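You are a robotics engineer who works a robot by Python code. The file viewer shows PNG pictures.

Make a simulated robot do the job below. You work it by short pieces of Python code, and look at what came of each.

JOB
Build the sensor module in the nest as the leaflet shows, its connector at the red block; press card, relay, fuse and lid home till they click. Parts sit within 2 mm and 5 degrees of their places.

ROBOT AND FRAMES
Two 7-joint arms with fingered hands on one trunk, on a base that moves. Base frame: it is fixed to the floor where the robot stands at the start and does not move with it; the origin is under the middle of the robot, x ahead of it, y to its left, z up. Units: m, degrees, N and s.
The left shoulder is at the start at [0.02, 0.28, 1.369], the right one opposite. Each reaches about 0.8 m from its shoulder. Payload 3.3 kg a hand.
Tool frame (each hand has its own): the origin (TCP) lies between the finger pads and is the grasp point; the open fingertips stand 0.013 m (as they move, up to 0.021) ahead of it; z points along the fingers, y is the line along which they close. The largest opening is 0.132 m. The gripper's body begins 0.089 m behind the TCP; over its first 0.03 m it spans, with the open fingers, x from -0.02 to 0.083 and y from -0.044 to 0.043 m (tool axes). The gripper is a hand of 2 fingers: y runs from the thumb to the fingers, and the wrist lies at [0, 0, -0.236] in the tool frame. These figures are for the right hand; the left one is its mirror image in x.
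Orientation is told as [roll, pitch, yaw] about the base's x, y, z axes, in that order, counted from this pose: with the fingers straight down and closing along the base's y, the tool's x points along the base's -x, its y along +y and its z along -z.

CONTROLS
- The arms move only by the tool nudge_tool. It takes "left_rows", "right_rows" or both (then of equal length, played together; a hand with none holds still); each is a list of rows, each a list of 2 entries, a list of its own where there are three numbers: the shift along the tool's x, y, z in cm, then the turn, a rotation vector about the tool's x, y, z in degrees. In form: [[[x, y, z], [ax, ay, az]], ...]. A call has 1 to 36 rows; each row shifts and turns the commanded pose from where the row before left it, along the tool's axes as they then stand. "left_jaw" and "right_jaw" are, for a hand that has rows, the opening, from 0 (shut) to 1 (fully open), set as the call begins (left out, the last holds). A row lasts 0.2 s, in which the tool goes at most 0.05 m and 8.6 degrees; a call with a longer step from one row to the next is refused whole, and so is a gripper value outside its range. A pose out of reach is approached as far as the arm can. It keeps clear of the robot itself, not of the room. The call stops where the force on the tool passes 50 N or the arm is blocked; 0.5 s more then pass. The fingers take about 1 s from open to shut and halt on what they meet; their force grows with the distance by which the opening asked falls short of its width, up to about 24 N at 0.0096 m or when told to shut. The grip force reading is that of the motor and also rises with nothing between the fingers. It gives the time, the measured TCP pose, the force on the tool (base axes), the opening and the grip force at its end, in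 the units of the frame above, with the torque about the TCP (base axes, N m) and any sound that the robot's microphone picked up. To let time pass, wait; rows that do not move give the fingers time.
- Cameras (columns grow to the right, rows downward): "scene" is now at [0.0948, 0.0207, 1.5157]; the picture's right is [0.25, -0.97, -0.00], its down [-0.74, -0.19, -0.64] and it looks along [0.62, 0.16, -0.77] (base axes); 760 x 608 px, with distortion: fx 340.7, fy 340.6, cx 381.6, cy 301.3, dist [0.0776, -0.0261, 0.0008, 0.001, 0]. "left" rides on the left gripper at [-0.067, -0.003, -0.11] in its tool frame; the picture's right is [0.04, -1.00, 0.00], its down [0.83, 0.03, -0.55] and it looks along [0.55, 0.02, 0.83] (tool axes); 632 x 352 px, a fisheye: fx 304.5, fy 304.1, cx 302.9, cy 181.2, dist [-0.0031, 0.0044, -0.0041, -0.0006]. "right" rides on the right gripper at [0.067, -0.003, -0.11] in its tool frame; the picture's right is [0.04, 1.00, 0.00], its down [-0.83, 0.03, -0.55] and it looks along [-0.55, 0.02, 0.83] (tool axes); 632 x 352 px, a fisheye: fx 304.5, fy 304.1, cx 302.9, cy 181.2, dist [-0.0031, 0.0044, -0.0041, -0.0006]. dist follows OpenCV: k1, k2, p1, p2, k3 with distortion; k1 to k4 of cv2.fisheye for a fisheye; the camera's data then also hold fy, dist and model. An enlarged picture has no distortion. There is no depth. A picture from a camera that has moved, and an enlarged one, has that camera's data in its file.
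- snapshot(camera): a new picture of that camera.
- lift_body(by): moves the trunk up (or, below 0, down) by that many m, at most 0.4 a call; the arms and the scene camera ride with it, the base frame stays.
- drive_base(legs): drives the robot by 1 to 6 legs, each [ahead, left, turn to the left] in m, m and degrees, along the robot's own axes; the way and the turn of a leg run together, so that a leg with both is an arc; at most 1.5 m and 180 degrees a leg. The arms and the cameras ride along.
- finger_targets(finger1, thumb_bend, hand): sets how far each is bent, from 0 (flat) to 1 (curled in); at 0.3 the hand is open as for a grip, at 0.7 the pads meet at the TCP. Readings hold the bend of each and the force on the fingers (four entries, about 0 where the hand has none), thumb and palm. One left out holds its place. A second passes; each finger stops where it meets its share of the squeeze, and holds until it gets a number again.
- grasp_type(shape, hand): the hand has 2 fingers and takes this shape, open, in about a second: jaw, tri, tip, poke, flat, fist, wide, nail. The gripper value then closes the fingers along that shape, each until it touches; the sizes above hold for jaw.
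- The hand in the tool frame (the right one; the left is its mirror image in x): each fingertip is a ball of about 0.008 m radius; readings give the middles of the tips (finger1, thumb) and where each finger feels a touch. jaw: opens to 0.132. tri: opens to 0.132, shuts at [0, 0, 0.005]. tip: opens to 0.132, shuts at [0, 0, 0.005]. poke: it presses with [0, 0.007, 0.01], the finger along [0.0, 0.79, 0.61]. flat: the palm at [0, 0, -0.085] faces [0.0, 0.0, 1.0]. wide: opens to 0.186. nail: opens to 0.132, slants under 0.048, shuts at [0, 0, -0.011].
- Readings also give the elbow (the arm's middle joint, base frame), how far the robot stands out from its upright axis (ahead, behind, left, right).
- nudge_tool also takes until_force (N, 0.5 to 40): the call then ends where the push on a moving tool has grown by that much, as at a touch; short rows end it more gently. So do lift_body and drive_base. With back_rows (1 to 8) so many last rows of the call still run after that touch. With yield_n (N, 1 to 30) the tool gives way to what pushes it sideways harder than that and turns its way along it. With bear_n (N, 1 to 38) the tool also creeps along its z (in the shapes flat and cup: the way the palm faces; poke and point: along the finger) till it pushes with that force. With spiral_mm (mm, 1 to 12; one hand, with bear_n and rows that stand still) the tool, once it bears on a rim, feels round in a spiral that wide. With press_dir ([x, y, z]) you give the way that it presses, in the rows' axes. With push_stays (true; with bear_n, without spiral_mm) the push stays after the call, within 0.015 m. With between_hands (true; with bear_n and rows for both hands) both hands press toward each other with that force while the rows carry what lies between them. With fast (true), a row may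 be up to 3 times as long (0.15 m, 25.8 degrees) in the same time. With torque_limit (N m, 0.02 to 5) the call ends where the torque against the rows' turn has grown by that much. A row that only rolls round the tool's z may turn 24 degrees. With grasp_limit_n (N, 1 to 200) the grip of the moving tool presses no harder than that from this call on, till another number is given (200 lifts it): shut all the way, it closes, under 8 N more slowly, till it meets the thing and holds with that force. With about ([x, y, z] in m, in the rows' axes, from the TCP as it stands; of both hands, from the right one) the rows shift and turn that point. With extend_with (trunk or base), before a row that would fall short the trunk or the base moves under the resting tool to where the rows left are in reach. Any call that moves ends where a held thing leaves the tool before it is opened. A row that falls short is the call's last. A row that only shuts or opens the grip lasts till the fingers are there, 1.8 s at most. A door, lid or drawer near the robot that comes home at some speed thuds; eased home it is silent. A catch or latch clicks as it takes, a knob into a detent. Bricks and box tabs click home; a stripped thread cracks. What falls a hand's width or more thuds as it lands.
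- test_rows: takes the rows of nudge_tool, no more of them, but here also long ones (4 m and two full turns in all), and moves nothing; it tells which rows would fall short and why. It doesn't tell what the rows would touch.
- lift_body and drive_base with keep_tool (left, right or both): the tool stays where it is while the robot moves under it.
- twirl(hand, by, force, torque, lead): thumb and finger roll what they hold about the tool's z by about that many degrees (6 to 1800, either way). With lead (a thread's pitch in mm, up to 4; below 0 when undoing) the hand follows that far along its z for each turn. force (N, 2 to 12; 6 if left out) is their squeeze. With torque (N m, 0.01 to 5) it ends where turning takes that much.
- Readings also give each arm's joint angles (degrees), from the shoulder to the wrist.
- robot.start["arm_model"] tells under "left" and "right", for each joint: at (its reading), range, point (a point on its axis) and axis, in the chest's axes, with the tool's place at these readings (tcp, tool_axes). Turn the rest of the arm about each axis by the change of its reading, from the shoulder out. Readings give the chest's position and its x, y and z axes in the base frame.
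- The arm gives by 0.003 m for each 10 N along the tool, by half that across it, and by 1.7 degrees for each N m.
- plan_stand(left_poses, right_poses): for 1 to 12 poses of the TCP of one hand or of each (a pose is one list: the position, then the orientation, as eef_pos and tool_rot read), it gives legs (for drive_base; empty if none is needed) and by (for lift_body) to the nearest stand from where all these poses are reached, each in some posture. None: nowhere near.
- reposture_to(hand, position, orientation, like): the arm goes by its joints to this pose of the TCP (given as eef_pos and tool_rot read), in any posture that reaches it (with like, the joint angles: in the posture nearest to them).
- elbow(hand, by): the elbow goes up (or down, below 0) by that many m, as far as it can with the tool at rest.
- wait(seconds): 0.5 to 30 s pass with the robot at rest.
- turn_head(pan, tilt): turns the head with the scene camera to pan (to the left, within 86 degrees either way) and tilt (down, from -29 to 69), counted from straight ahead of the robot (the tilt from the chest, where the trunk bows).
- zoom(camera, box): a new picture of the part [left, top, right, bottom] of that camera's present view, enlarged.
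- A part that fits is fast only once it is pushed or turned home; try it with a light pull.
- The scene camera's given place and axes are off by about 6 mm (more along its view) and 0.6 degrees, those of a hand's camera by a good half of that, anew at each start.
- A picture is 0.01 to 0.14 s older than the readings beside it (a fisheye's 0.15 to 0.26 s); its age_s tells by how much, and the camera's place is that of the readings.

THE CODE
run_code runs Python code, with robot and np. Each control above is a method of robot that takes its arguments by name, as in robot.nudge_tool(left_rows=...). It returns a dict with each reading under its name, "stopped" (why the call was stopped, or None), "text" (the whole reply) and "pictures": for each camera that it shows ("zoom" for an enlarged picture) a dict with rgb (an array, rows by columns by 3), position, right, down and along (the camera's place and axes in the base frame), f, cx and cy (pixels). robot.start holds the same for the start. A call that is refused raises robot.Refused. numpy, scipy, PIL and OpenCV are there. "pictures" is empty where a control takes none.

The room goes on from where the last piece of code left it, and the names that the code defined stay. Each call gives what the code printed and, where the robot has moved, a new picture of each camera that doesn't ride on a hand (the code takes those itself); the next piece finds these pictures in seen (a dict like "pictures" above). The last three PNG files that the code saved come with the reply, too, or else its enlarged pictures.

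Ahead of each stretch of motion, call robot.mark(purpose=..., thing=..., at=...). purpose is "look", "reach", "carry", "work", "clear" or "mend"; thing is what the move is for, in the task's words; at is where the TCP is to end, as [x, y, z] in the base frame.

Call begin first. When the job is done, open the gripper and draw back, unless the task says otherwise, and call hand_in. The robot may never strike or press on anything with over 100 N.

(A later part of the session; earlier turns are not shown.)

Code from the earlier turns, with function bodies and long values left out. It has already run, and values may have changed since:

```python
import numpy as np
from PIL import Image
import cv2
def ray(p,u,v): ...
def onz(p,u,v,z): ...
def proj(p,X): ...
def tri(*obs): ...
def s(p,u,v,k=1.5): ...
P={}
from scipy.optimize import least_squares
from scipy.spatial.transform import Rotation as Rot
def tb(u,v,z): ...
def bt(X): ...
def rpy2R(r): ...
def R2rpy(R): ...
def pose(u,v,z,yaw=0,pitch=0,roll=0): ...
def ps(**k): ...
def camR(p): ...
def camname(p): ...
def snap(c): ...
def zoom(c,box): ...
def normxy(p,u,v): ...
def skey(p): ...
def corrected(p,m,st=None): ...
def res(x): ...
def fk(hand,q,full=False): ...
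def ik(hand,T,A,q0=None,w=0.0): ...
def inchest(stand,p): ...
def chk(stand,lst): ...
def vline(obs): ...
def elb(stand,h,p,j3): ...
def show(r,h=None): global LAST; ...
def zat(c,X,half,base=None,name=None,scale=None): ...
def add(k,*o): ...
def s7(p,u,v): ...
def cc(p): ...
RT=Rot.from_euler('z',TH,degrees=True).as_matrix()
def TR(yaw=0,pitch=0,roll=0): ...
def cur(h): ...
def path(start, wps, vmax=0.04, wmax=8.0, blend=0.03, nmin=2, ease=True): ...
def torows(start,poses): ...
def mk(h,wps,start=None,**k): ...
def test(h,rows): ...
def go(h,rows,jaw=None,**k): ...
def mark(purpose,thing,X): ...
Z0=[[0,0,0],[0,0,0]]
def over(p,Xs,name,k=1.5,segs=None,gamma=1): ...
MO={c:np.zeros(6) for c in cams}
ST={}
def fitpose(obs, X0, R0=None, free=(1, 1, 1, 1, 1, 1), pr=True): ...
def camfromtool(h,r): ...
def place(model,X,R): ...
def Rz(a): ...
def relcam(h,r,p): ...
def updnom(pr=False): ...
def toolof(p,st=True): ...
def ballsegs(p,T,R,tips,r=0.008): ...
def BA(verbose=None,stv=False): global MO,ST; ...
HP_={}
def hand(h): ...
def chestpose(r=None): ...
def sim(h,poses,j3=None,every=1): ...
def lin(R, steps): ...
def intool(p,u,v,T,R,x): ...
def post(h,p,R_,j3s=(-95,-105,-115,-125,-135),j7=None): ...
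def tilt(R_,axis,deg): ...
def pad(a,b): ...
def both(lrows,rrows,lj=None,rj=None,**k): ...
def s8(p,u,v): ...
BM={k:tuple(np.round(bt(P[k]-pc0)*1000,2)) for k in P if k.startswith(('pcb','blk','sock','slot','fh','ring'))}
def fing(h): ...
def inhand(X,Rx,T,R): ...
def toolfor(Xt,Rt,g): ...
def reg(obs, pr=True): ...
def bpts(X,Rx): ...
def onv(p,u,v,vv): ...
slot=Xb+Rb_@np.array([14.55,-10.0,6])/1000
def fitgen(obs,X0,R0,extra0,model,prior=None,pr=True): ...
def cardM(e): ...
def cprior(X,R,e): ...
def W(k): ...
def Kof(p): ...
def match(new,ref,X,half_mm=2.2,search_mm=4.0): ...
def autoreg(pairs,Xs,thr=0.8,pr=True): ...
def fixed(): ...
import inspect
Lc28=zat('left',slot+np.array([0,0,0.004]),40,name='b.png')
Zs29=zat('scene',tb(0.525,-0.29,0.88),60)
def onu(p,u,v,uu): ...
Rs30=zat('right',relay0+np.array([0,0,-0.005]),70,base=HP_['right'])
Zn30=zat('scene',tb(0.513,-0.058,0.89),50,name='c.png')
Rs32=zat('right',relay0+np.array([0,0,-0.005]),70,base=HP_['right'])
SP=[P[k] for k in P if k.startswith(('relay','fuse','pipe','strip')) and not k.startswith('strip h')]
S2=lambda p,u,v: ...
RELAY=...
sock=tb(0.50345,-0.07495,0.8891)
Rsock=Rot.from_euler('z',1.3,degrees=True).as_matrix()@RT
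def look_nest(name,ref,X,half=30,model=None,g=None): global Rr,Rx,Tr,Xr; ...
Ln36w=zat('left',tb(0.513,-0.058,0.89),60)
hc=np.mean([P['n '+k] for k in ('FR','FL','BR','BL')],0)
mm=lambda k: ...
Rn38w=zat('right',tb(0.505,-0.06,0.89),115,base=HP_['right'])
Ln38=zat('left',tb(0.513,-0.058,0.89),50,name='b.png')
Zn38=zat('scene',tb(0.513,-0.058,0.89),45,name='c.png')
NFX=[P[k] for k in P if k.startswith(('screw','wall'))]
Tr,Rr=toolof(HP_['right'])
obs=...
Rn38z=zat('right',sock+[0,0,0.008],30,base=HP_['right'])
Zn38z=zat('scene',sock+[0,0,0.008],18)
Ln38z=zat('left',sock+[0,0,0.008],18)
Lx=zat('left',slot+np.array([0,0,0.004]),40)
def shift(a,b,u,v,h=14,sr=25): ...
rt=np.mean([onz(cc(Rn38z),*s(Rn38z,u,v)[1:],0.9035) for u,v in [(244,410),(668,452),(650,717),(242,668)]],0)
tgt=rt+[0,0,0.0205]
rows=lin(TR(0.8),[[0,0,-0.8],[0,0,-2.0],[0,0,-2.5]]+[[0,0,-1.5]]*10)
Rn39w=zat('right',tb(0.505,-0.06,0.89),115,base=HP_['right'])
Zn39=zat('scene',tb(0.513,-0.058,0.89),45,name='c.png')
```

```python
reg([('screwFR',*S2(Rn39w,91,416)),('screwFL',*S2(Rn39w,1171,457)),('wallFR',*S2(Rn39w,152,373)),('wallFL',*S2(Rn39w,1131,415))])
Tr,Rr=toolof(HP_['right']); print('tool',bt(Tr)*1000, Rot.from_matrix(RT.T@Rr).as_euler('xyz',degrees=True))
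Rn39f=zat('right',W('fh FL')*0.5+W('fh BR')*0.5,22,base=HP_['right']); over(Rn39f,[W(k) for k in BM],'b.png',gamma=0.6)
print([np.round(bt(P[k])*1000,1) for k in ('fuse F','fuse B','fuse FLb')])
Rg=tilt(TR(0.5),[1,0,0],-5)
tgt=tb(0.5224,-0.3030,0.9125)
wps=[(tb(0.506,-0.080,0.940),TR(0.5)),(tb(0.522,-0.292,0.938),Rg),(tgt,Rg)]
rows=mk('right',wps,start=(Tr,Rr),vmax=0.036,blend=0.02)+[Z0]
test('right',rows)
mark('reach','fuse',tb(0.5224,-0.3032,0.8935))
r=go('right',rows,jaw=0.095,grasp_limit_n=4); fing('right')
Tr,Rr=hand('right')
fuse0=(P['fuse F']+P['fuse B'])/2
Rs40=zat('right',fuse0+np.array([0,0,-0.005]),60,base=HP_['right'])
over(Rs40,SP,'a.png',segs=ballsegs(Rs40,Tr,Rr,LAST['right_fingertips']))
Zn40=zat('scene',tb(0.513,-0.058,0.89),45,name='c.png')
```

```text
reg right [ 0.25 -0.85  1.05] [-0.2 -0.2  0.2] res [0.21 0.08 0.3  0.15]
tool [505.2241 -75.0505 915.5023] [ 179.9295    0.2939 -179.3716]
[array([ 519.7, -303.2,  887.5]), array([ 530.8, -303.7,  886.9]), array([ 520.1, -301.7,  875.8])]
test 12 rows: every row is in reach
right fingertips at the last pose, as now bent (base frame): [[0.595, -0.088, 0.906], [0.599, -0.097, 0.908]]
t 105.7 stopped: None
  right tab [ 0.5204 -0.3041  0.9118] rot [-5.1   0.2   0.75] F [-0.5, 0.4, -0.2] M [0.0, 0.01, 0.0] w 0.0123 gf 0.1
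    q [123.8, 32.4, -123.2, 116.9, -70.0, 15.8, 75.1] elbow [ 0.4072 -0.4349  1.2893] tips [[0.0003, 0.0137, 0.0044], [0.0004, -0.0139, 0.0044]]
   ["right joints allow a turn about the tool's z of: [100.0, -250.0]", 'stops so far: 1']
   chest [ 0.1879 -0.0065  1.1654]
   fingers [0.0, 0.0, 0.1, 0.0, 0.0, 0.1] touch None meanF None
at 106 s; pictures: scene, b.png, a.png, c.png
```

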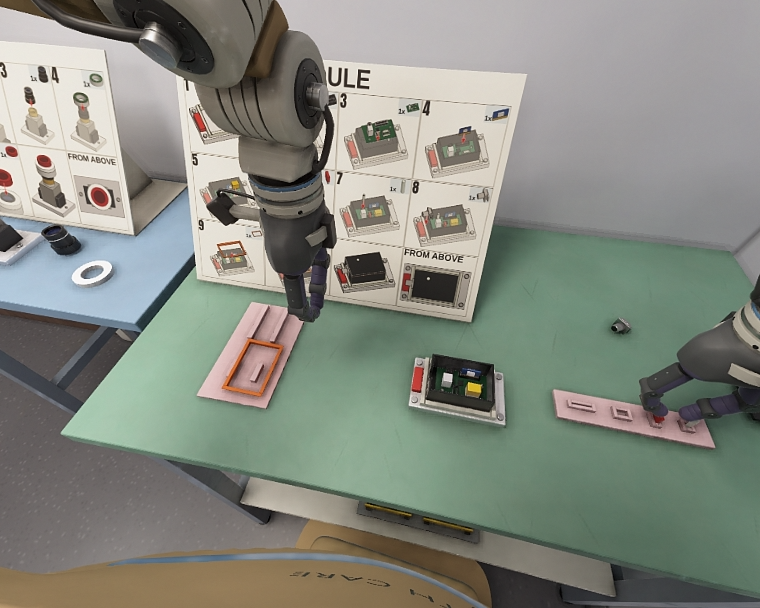

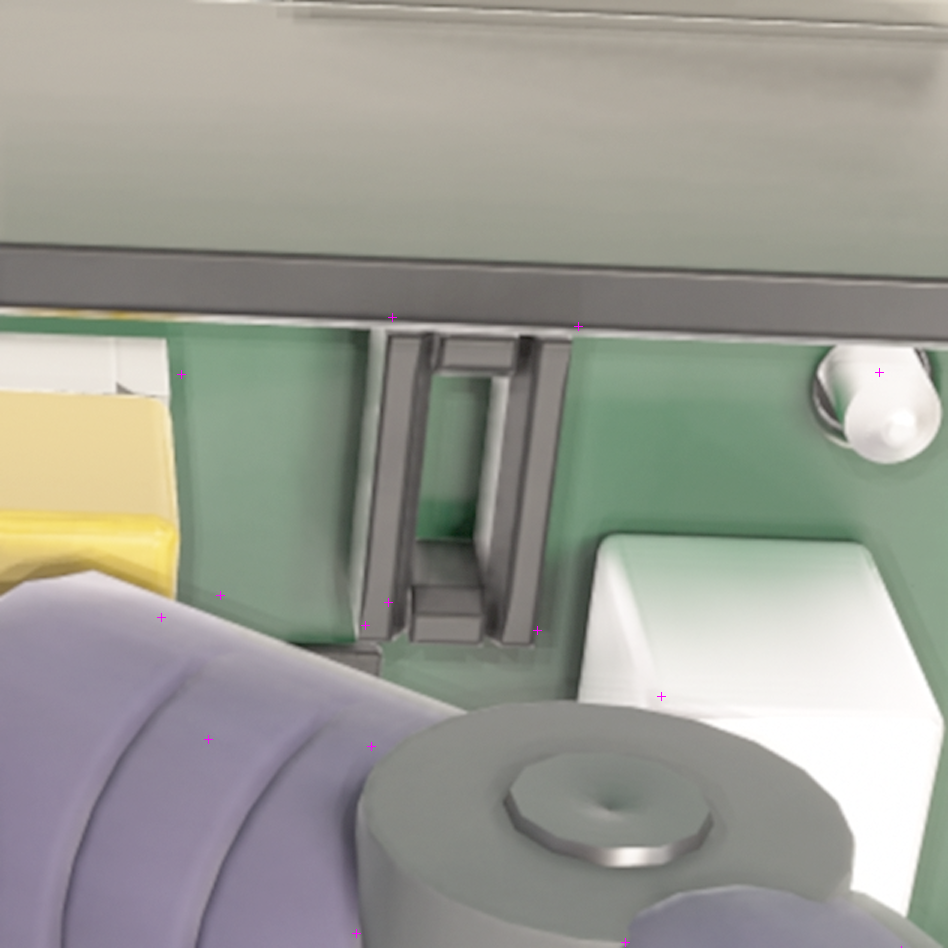

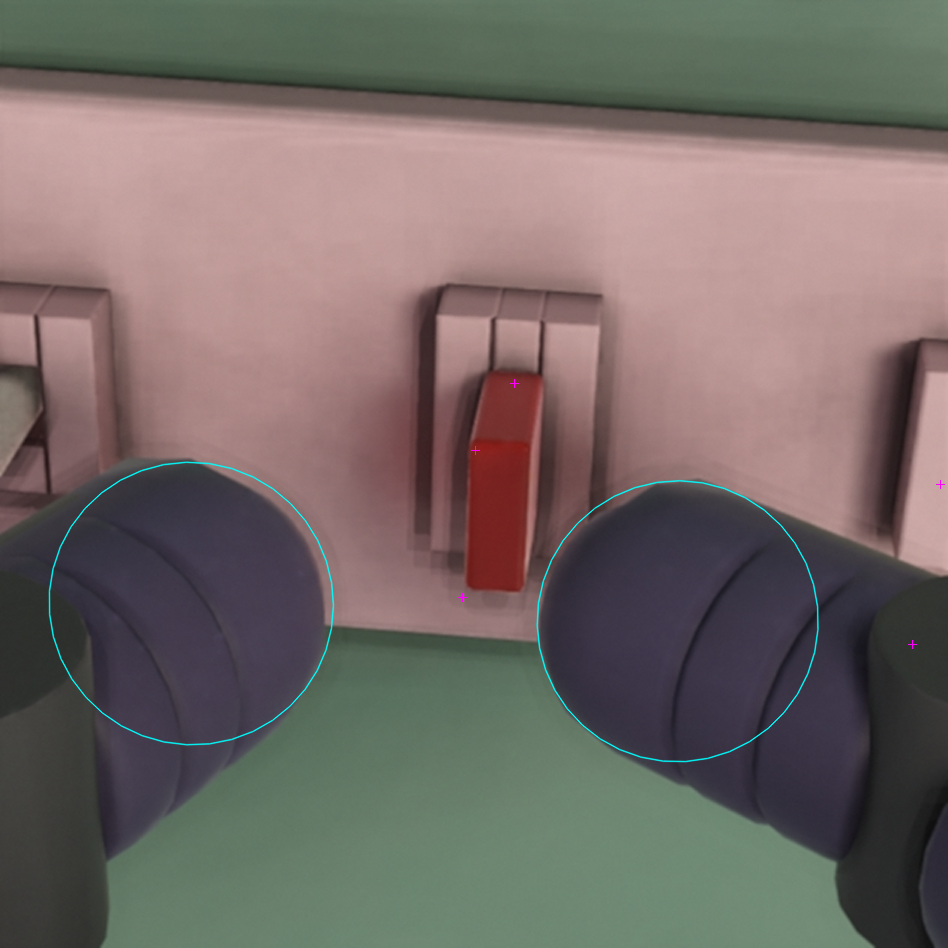

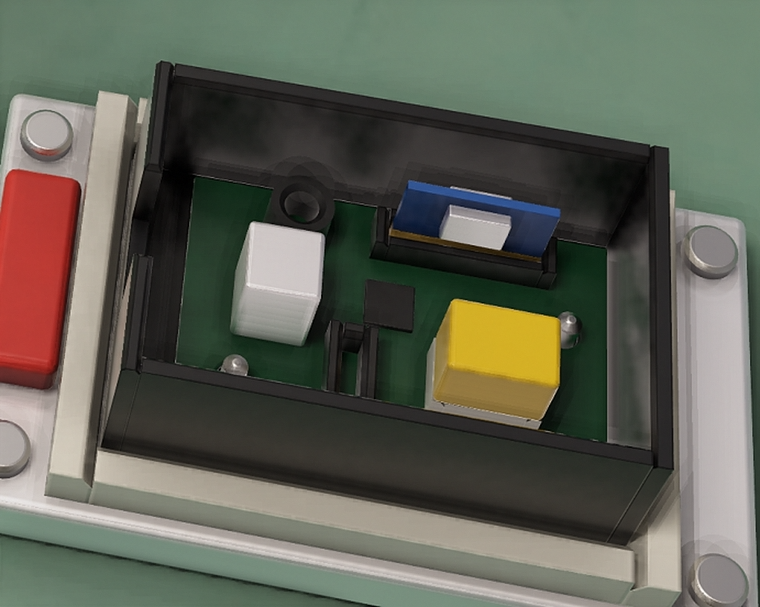

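```python
Rs40w=zat('right',fuse0+np.array([0,0,-0.008]),115,base=HP_['right']); over(Rs40w,[],'a.png',k=2)
Zs40=zat('scene',tb(0.524,-0.300,0.88),36); over(Zs40,[],'b.png',k=1.5)
over(Zs29,[],'c.png',k=1.5)
print(bt(Tr)*1000)
```

```text
[ 521.3908 -303.1207  911.1351]
at 106 s; pictures: a.png, b.png, c.png
```

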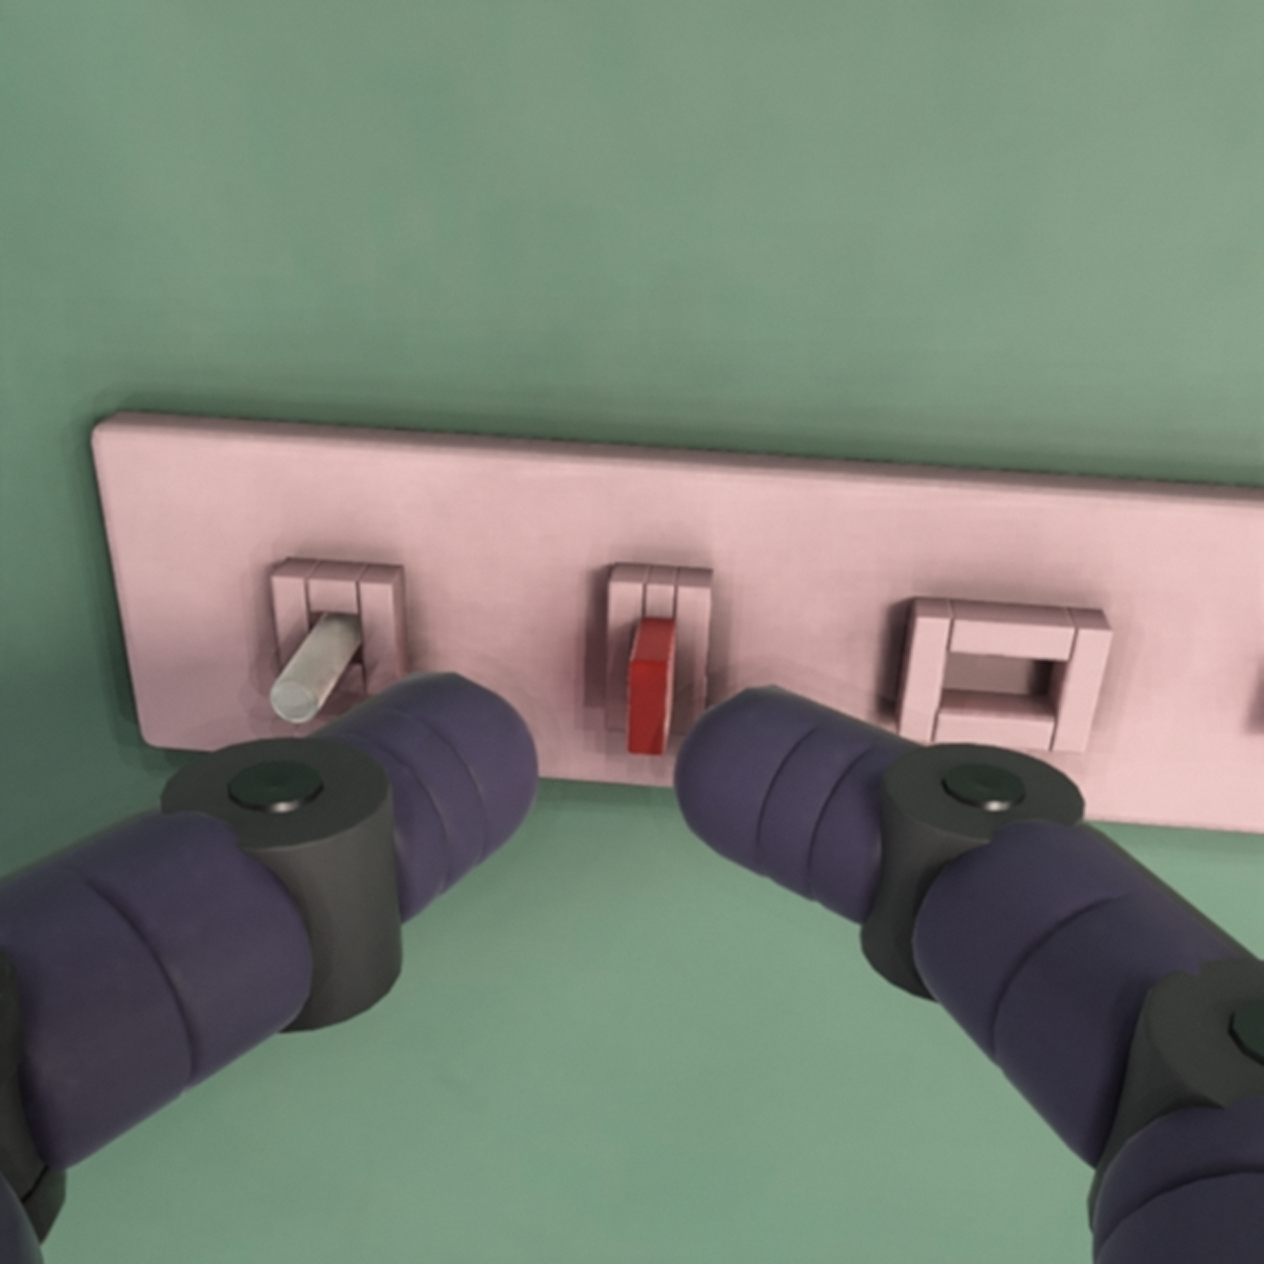

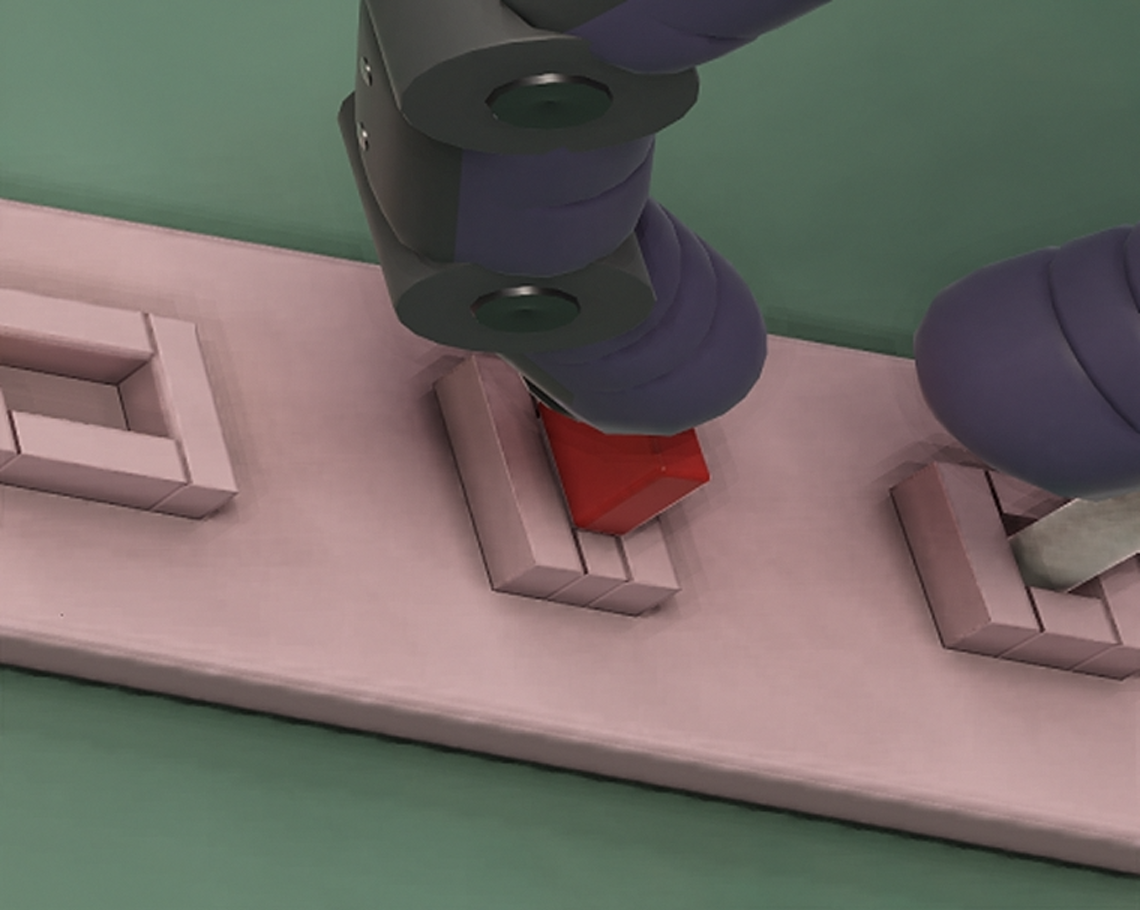

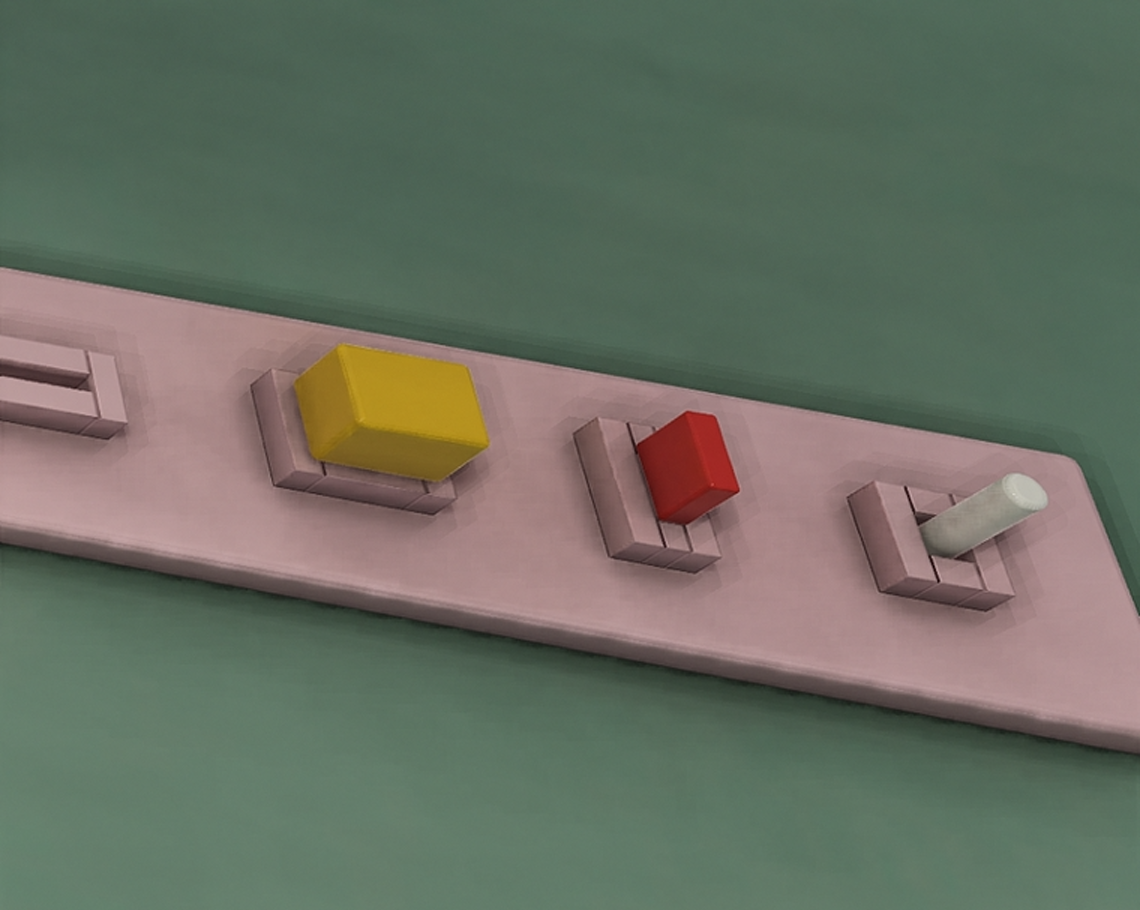

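```python
def miniBA(O,fix=(),sig=0.00015,pr=True,tprior=0.001):
    # O: name -> list of (p,u,v); refines points and station errors
    keys=[]
    for n,ob in O.items():
        for p,u,v in ob:
            if skey(p) not in keys: keys.append(skey(p))
    free=[k for k in keys if k not in fix]; names=list(O)
    X0=np.array([tri(*[(cc(p),u,v) for p,u,v in O[n]])[0] for n in names])
    D=[]
    for i,n in enumerate(names):
        for p,u,v in O[n]:
            b=corrected(p,MO[p['cam']]); D.append((i,skey(p),np.array(b['position']),camR(b),np.array(normxy(p,u,v)),2.0 if p['cam']=='scene' else 1.0))
    def f(x,raw=False):
        X=x[:3*len(names)].reshape(-1,3); S={k:ST.get(k,np.zeros(6)) for k in fix}
        for j,k in enumerate(free): S[k]=x[3*len(names)+6*j:][:6]
        RM={k:Rot.from_rotvec(S[k][3:]).as_matrix() for k in S}; r=[]
        for i,k,o,Rc,N,w in D:
            d=(X[i]-o-S[k][:3])@(RM[k]@Rc); L=np.linalg.norm(d); r.append((d/L-N)*L/(1 if raw else sig*w))
        if raw: return np.linalg.norm(r,axis=1)*1000
        return np.concatenate([np.ravel(r)]+[np.concatenate([S[k][:3]/tprior,S[k][3:]/0.0015]) for k in free])
    so=least_squares(f,np.concatenate([X0.ravel(),np.zeros(6*len(free))]),x_scale=0.001)
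    for j,k in enumerate(free): ST[k]=so.x[3*len(names)+6*j:][:6]
    X=so.x[:3*len(names)].reshape(-1,3); e=f(so.x,True); out=dict(zip(names,X))
    if pr:
        for i,n in enumerate(names): print(n,np.round(bt(X[i])*1000,2),np.round([e[j] for j,d in enumerate(D) if d[0]==i],2))
        for k in free: print(k[0],np.round(bt(ST[k][:3])*1000,2),np.round(ST[k][3:]*1000,1))
    return out
O={'rh FR':[s(Rs30,374,365),s(Rs32,345,330),S2(Rs40w,909,613),s(Zs40,236,491),s(Zs29,456,498)],
'rh FL':[s(Rs30,635,372),s(Rs32,637,338),S2(Rs40w,1111,630),s(Zs29,293,471)],
'rh sR':[s(Rs30,422,366),s(Rs32,399,332),S2(Rs40w,951,618),s(Zs40,189,484)],
'rh sL':[s(Rs30,587,370),s(Rs32,582,337),S2(Rs40w,1076,627),s(Zs40,19,454),s(Zs29,326,476)],
'fh FL':[s(Rs30,104,336),s(Rs40,601,324),s(Zs40,535,565),s(Zs29,634,541)],
'fh sL':[s(Rs30,40,334),s(Rs40,542,321),s(Zs40,585,573),s(Zs29,666,546)],
'fh sR':[s(Rs40,494,318),s(Zs40,628,581),s(Zs29,692,551)],
'fh FR':[s(Rs40,436,315),s(Zs40,680,590),s(Zs29,722,557)],
'ph FL':[s(Rs40,95,320),s(Zs40,991,622),s(Zs29,909,575)],
'ph sL':[s(Rs40,37,316),s(Zs40,1042,631),s(Zs29,939,583)],
'ph FR':[S2(Rs40w,273,574),s(Zs29,1016,595)],
'fu FL':[s(Rs40,529,443),s(Zs40,664,469),s(Zs29,711,486)],
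'fu FR':[s(Rs40,470,440),s(Zs40,711,478),s(Zs29,740,490)],
'fu BL':[s(Rs40,523,591),s(Zs29,686,411)],'fu BR':[s(Rs40,466,588),s(Zs29,714,415)],
'fu FLb':[s(Rs40,543,375),s(Zs40,574,528),s(Zs29,658,520)],'fu FRb':[s(Rs40,487,371),s(Zs40,618,536),s(Zs29,684,525)],
'pipe':[S2(Rs40w,294,697),s(Zs29,1024,493)],
're FL':[s(Rs30,614,459),s(Rs32,613,441),s(Zs29,357,421)],'re FR':[s(Rs30,385,453),s(Rs32,360,435),s(Zs29,491,446)]}
SQ=miniBA(O)
Tr,Rr=toolof(HP_['right']); print('tool',bt(Tr)*1000, Rot.from_matrix(RT.T@Rr).as_euler('xyz',degrees=True))
over(Zs40,list(SQ.values()),'b.png',segs=ballsegs(Zs40,Tr,Rr,LAST['right_fingertips']))
```

```text
rh FR [ 518.   -275.35  873.56] [0.16 0.09 0.3  0.26 0.23]
rh FL [ 517.52 -254.3   874.21] [0.11 0.05 0.07 0.2 ]
rh sR [ 517.49 -271.27  874.75] [0.05 0.05 0.07 0.11]
rh sL [ 517.29 -258.18  874.81] [0.07 0.07 0.11 0.1  0.12]
fh FL [ 516.08 -296.54  874.85] [0.34 0.22 0.31 0.21]
fh sL [ 516.09 -300.86  875.06] [0.28 0.17 0.29 0.2 ]
fh sR [ 516.26 -303.95  874.9 ] [0.02 0.11 0.08]
fh FR [ 516.42 -307.88  874.74] [0.04 0.08 0.09]
ph FL [ 518.38 -331.    875.63] [0.04 0.16 0.06]
ph sL [ 518.66 -335.19  874.97] [0.07 0.06 0.23]
ph FR [ 518.43 -344.4   875.37] [0.03 0.12]
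fu FL [ 519.6  -300.45  887.14] [0.08 0.27 0.11]
fu FR [ 519.89 -304.23  886.8 ] [0.08 0.17 0.15]
fu BL [ 530.26 -300.27  886.91] [0.01 0.05]
fu BR [ 530.62 -304.08  886.51] [0.   0.01]
fu FLb [ 519.76 -300.4   875.47] [0.07 0.12 0.15]
fu FRb [ 520.18 -304.27  874.63] [0.05 0.08 0.13]
pipe [ 525.45 -338.32  890.12] [0.   0.02]
re FL [ 519.18 -256.29  887.18] [0.05 0.07 0.21]
re FR [ 519.52 -273.25  886.94] [0.03 0.03 0.05]
right [-0.55 -0.46  0.63] [-0.3  0.   0.3]
right [0.   0.36 0.56] [ 0.1  0.  -0. ]
right [ 0.59 -0.57 -0.43] [-0.  -0.  -0.8]
scene [ 0.    0.32 -0.42] [0.4 0.3 0.5]
scene [-0.04  0.34 -0.35] [0.5 0.3 0.3]
tool [ 521.9757 -303.751   910.7033] [-174.9801   -0.1913 -179.3794]
at 106 s; pictures: b.png
```

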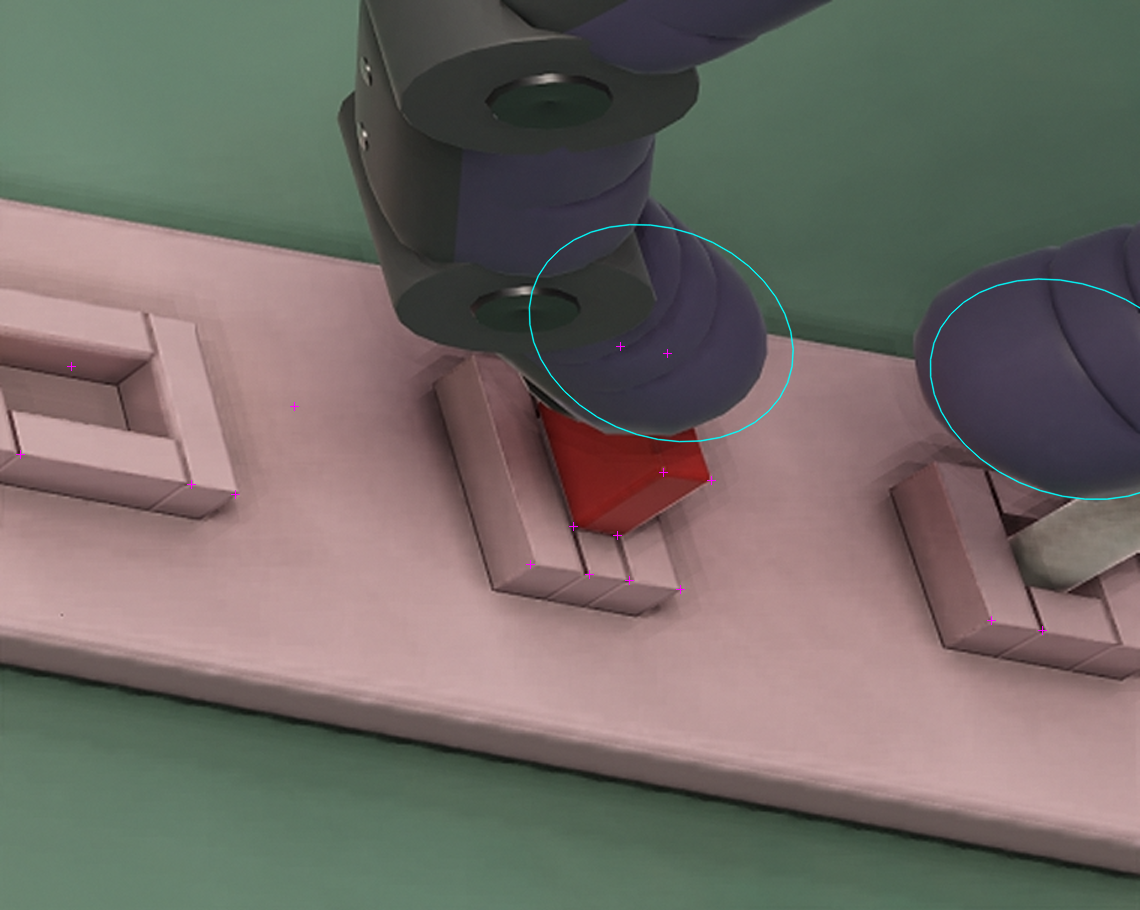

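```python
def regscene(Z,picks): reg([(k,Z,u,v) for k,u,v in picks])
regscene(Zn39,[('screwBL',45,133),('screwFR',720,585),('wallBL',100,93),('wallFL',45,478),('wallFR',682,581)])
regscene(Zn38,[('screwBL',45,132),('screwFR',720,585),('wallBL',99,91),('wallFL',45,477),('wallFR',681,581)])
def capin(Rp,pr_,Zp,pz):
    X,e=tri((cc(Rp),*S2(Rp,*pr_)[1:]),(cc(Zp),*pz)); T,R=toolof(Rp); return np.round(R.T@(X-T)*1000,2),e
print(capin(Rn39w,(727,782),Zn39,(391,286)),capin(Rn39w,(232,794),Zn39,(670,321)),capin(Rn38w,(837,748),Zn38,(292,298)))
print(capin(Rs40w,(984,786),Zs40,s(Zs40,525,311)[1:]))
over(Zn39,NFX,'a.png',k=1.5,segs=ballsegs(Zn39,*toolof(Rn39w),[[0,0.0052,0.0047],[0,-0.005,0.0042]]))
```

```text
reg scene [-0.72 -0.33  1.08] [ 1.8 -0.  -2.4] res [0.21 0.77 0.47 0.74 1.58]
reg scene [-0.59 -0.3   0.96] [ 1.5 -0.  -1.9] res [0.27 0.81 0.35 0.67 1.51]
(array([  8.63,  21.27, -10.93]), [0.2, 0.2]) (array([ 11.64, -16.25, -20.45]), [0.2, 0.2]) (array([  8.64,  32.8 , -12.04]), [0.4, 0.4])
(array([ 7.19, 30.5 , -8.61]), [0.0, 0.0])
at 106 s; pictures: a.png
```

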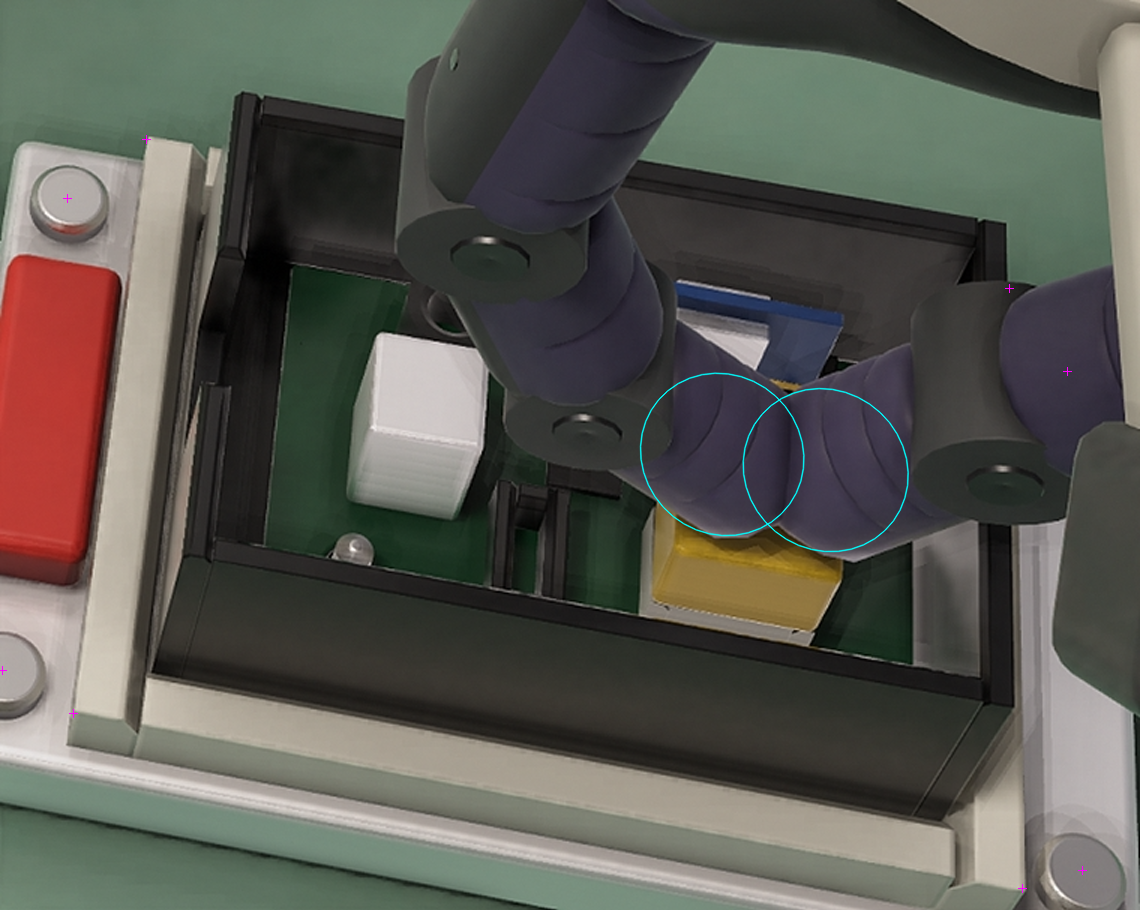

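```python
ST.pop(skey(Zn39),None); ST.pop(skey(Zn38),None)
autoreg((Zn39,Zn30),NFX+[P['n FL'],P['n BL'],P['n BR'],P['n FR']])
print(capin(Rn39w,(727,782),Zn39,(391,286)),capin(Rn39w,(232,794),Zn39,(670,321)))
def toolray(p,u,v):
    o,d=ray(cc(p),u,v); T,R=toolof(p); return R.T@(o-T),R.T@d
def sym(p,f,b):
    o,d1=toolray(*S2(p,*f)); o,d2=toolray(*S2(p,*b))
    def g(x):
        A=o+d1*(x[0]-o[0])/d1[0]; B=o+d2*(-x[0]-o[0])/d2[0]; return [(A-B)[2]*1000]
    a=least_squares(g,[0.01]).x[0]; return round(a*1000,2),np.round((o+d1*(a-o[0])/d1[0])*1000,1),np.round((o+d2*(-a-o[0])/d2[0])*1000,1)
print(sym(Rs40w,(389,783),(402,958))); print(sym(Rs40w,(883,782),(861,935)))
q=zat('right',Tr+Rr@np.array([0,0.028,-0.012]),42,base=HP_['right']); over(q,[],'a.png',gamma=0.5); Kq=q
q=zat('right',Tr+Rr@np.array([0,-0.028,-0.018]),48,base=HP_['right']); over(q,[],'b.png',gamma=0.5); Kt=q
```

```text
autoreg scene 6 pts rms 0.205 [-0.12  0.06 -0.66] [ 0.5 -0.3 -0.6]
(array([ 7.98, 21.56, -9.43]), [0.0, 0.0]) (array([  7.82, -17.49, -13.52]), [0.1, 0.1])
(np.float64(8.39), array([  8.4, -16.7, -13.4]), array([ -8.4, -16.7, -13.4]))
(np.float64(7.57), array([ 7.6, 22.2, -9.2]), array([-7.6, 22.2, -9.2]))
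at 106 s; pictures: a.png, b.png
```

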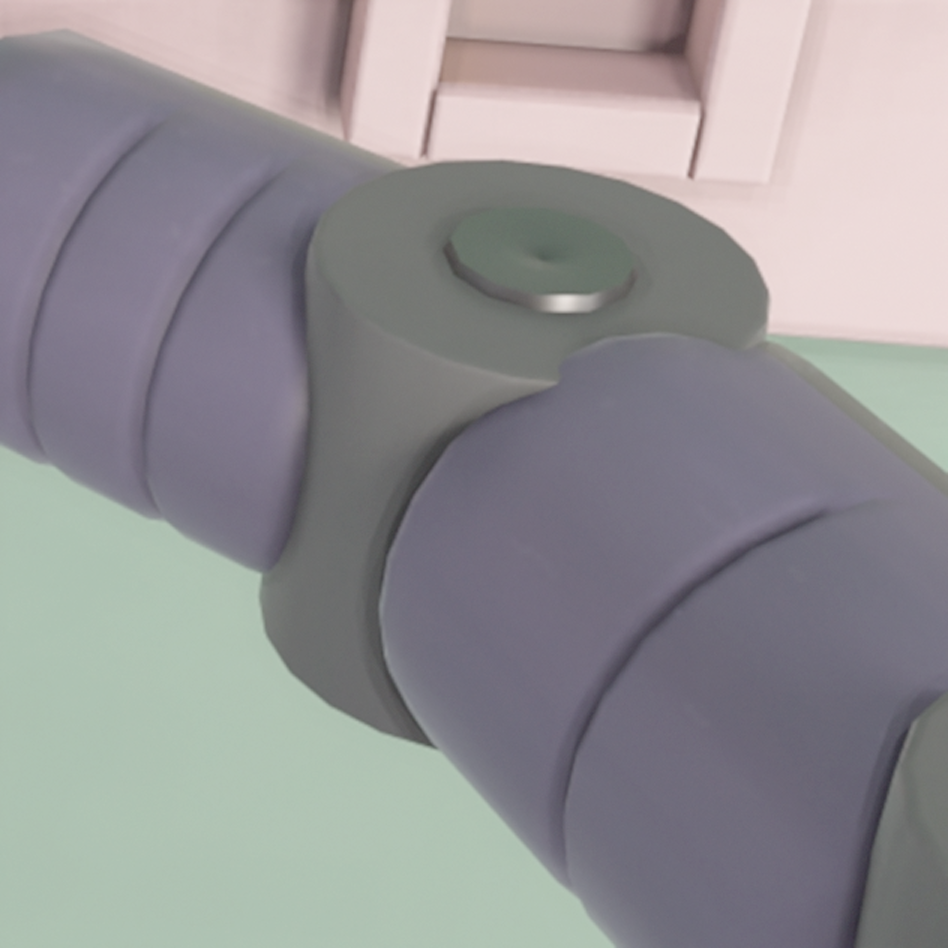

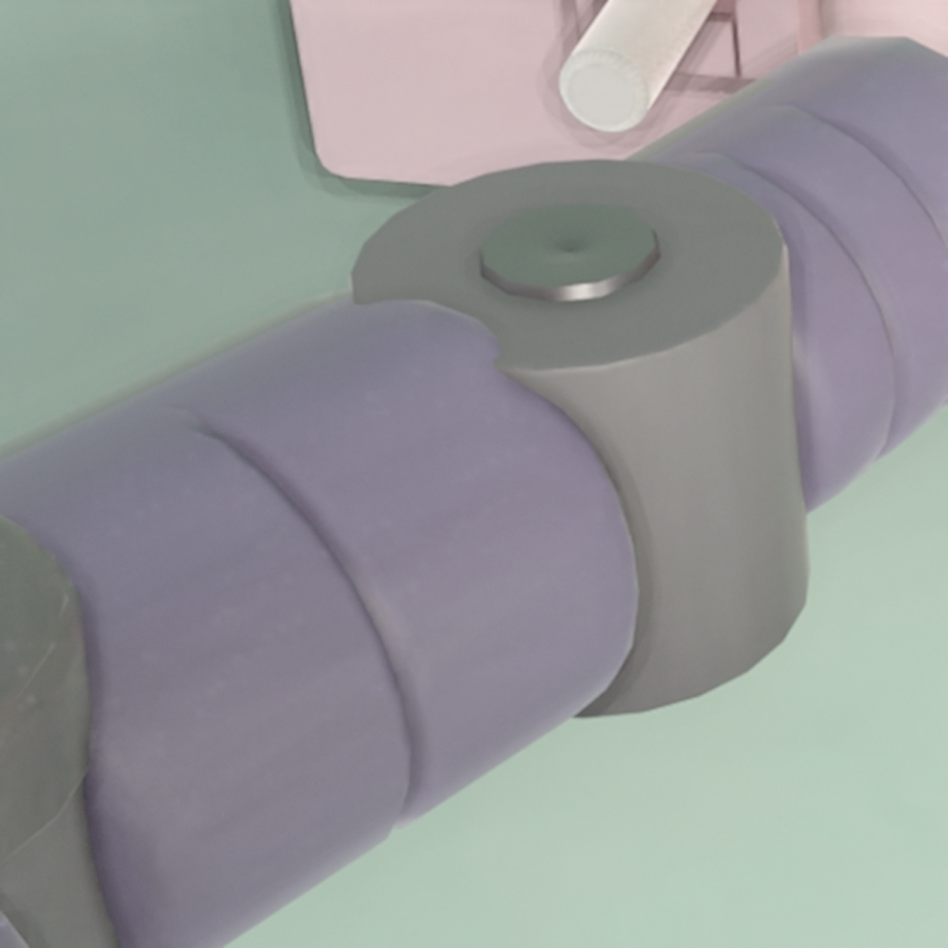

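```python
src=inspect.getsource(miniBA)
src=src.replace("def miniBA(O,fix=(),sig=0.00015,pr=True,tprior=0.001):","def miniBA(O,fix=(),sig=0.00015,pr=True,tprior=0.001,rng={}):")
src=src.replace("return np.concatenate([np.ravel(r)]+","ex=[(np.linalg.norm(X[names.index(n)]-[d for d in D if d[0]==names.index(n)][0][2]-S[skey(O[n][0][0])][:3])-L)/0.0003 for n,L in rng.items()]\n        return np.concatenate([np.ravel(r),ex]+")
exec(src)
def caprange(p,u,v,x=0.0081):
    o,d=toolray(p,u,v); return abs((x-o[0])/d[0])*np.linalg.norm(d)
O['cap']=[S2(Rs40w,984,786),s(Zs40,525,311)]
SQ=miniBA(O,rng={'cap':caprange(*O['cap'][0])})
Tr,Rr=toolof(HP_['right']); print('tool',bt(Tr)*1000, Rot.from_matrix(RT.T@Rr).as_euler('xyz',degrees=True))
ft=np.mean([SQ['fu '+k] for k in ('FL','FR','BL','BR')],0); print('fuse top',bt(ft)*1000,'rel',bt(ft-Tr)*1000)
```

```text
rh FR [ 517.44 -275.12  874.84] [0.16 0.1  0.29 0.26 0.22]
rh FL [ 517.06 -254.24  875.28] [0.11 0.04 0.07 0.2 ]
rh sR [ 516.95 -271.08  875.99] [0.05 0.05 0.08 0.11]
rh sL [ 516.82 -258.1   875.91] [0.07 0.07 0.11 0.09 0.12]
fh FL [ 515.42 -296.08  876.4 ] [0.33 0.22 0.32 0.2 ]
fh sL [ 515.41 -300.35  876.66] [0.27 0.17 0.27 0.18]
fh sR [ 515.54 -303.39  876.56] [0.03 0.12 0.08]
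fh FR [ 515.67 -307.26  876.46] [0.06 0.11 0.12]
ph FL [ 517.38 -329.94  877.84] [0.06 0.2  0.07]
ph sL [ 517.62 -334.03  877.29] [0.1  0.11 0.29]
ph FR [ 517.28 -342.98  877.93] [0.01 0.03]
fu FL [ 518.84 -299.93  888.71] [0.09 0.3  0.12]
fu FR [ 519.09 -303.65  888.43] [0.09 0.2  0.17]
fu BL [ 529.39 -299.76  888.41] [0.01 0.06]
fu BR [ 529.72 -303.51  888.08] [0.02 0.09]
fu FLb [ 519.03 -299.89  877.07] [0.07 0.12 0.16]
fu FRb [ 519.42 -303.7   876.3 ] [0.05 0.09 0.14]
pipe [ 524.14 -336.97  892.53] [0.02 0.08]
re FL [ 518.69 -256.22  888.21] [0.05 0.07 0.25]
re FR [ 518.94 -273.05  888.13] [0.03 0.03 0.09]
cap [ 513.73 -272.55  917.92] [0.04 0.2 ]
right [-0.6  -0.36  0.69] [-0.3  0.1  0.2]
right [-0.    0.48  0.64] [ 0.1  0.  -0. ]
right [ 0.7  -0.14 -0.71] [-0.1  0.2 -1. ]
scene [-0.04 -0.02 -0.32] [0.2 0.1 0.4]
scene [-0.04  0.03 -0.31] [0.2 0.1 0.3]
tool [ 522.0616 -303.3311  910.4101] [-174.9821   -0.2019 -179.3936]
fuse top [ 524.2623 -301.7134  888.4061] rel [  2.2007   1.6177 -22.004 ]
at 106 s; pictures: none, as the robot has not moved
```

```python
tgt=tb(0.5217,-0.3013,0.8942)
rows=mk('right',[(tgt,Rr)],start=(Tr,Rr),vmax=0.008)+[Z0]
r=go('right',rows); fing('right')
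hand('right')
Rs41w=zat('right',ft+np.array([0,0,-0.008]),115,base=HP_['right'])
SPQ=[SQ[k] for k in SQ if k!='cap' and not k.startswith('re ')]
autoreg((Rs41w,Rs40w),SPQ); Tr,Rr=toolof(HP_['right']); print('tool',bt(Tr)*1000, Rot.from_matrix(RT.T@Rr).as_euler('xyz',degrees=True))
Rs41=zat('right',ft+np.array([0,0,-0.004]),45,base=HP_['right'])
over(Rs41,SPQ,'a.png',segs=ballsegs(Rs41,Tr,Rr,LAST['right_fingertips']))
Zs41=zat('scene',tb(0.524,-0.300,0.885),30); autoreg((Zs41,Zs40),SPQ); over(Zs41,SPQ,'b.png',segs=ballsegs(Zs41,Tr,Rr,LAST['right_fingertips']))
```

```text
t 106.7 stopped: None
  right tab [ 0.5218 -0.3023  0.8954] rot [-5.1   0.3   0.75] F [-0.3, -0.6, -1.0] M [0.02, 0.01, 0.01] w 0.0123 gf 0.0
    q [121.2, 31.8, -123.7, 116.4, -68.9, 13.4, 75.6] elbow [ 0.4147 -0.4349  1.2779] tips [[0.0003, 0.0137, 0.0044], [0.0004, -0.0139, 0.0044]]
   ["right joints allow a turn about the tool's z of: [100.0, -250.0]", 'stops so far: 1']
   chest [ 0.188  -0.0066  1.1654]
   fingers [0.0, 0.0, 0.0, 0.0, 0.0, 0.0] touch None meanF None
autoreg right 14 pts rms 0.105 [0.95 0.46 1.65] [-0.1 -0.5  0.8]
tool [ 522.3481 -299.1757  897.6602] [-175.0813   -0.2931 -179.2915]
autoreg scene 10 pts rms 0.106 [ 0.1   0.05 -0.3 ] [0.4 0.2 0.2]
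at 107 s; pictures: scene, a.png, b.png
```

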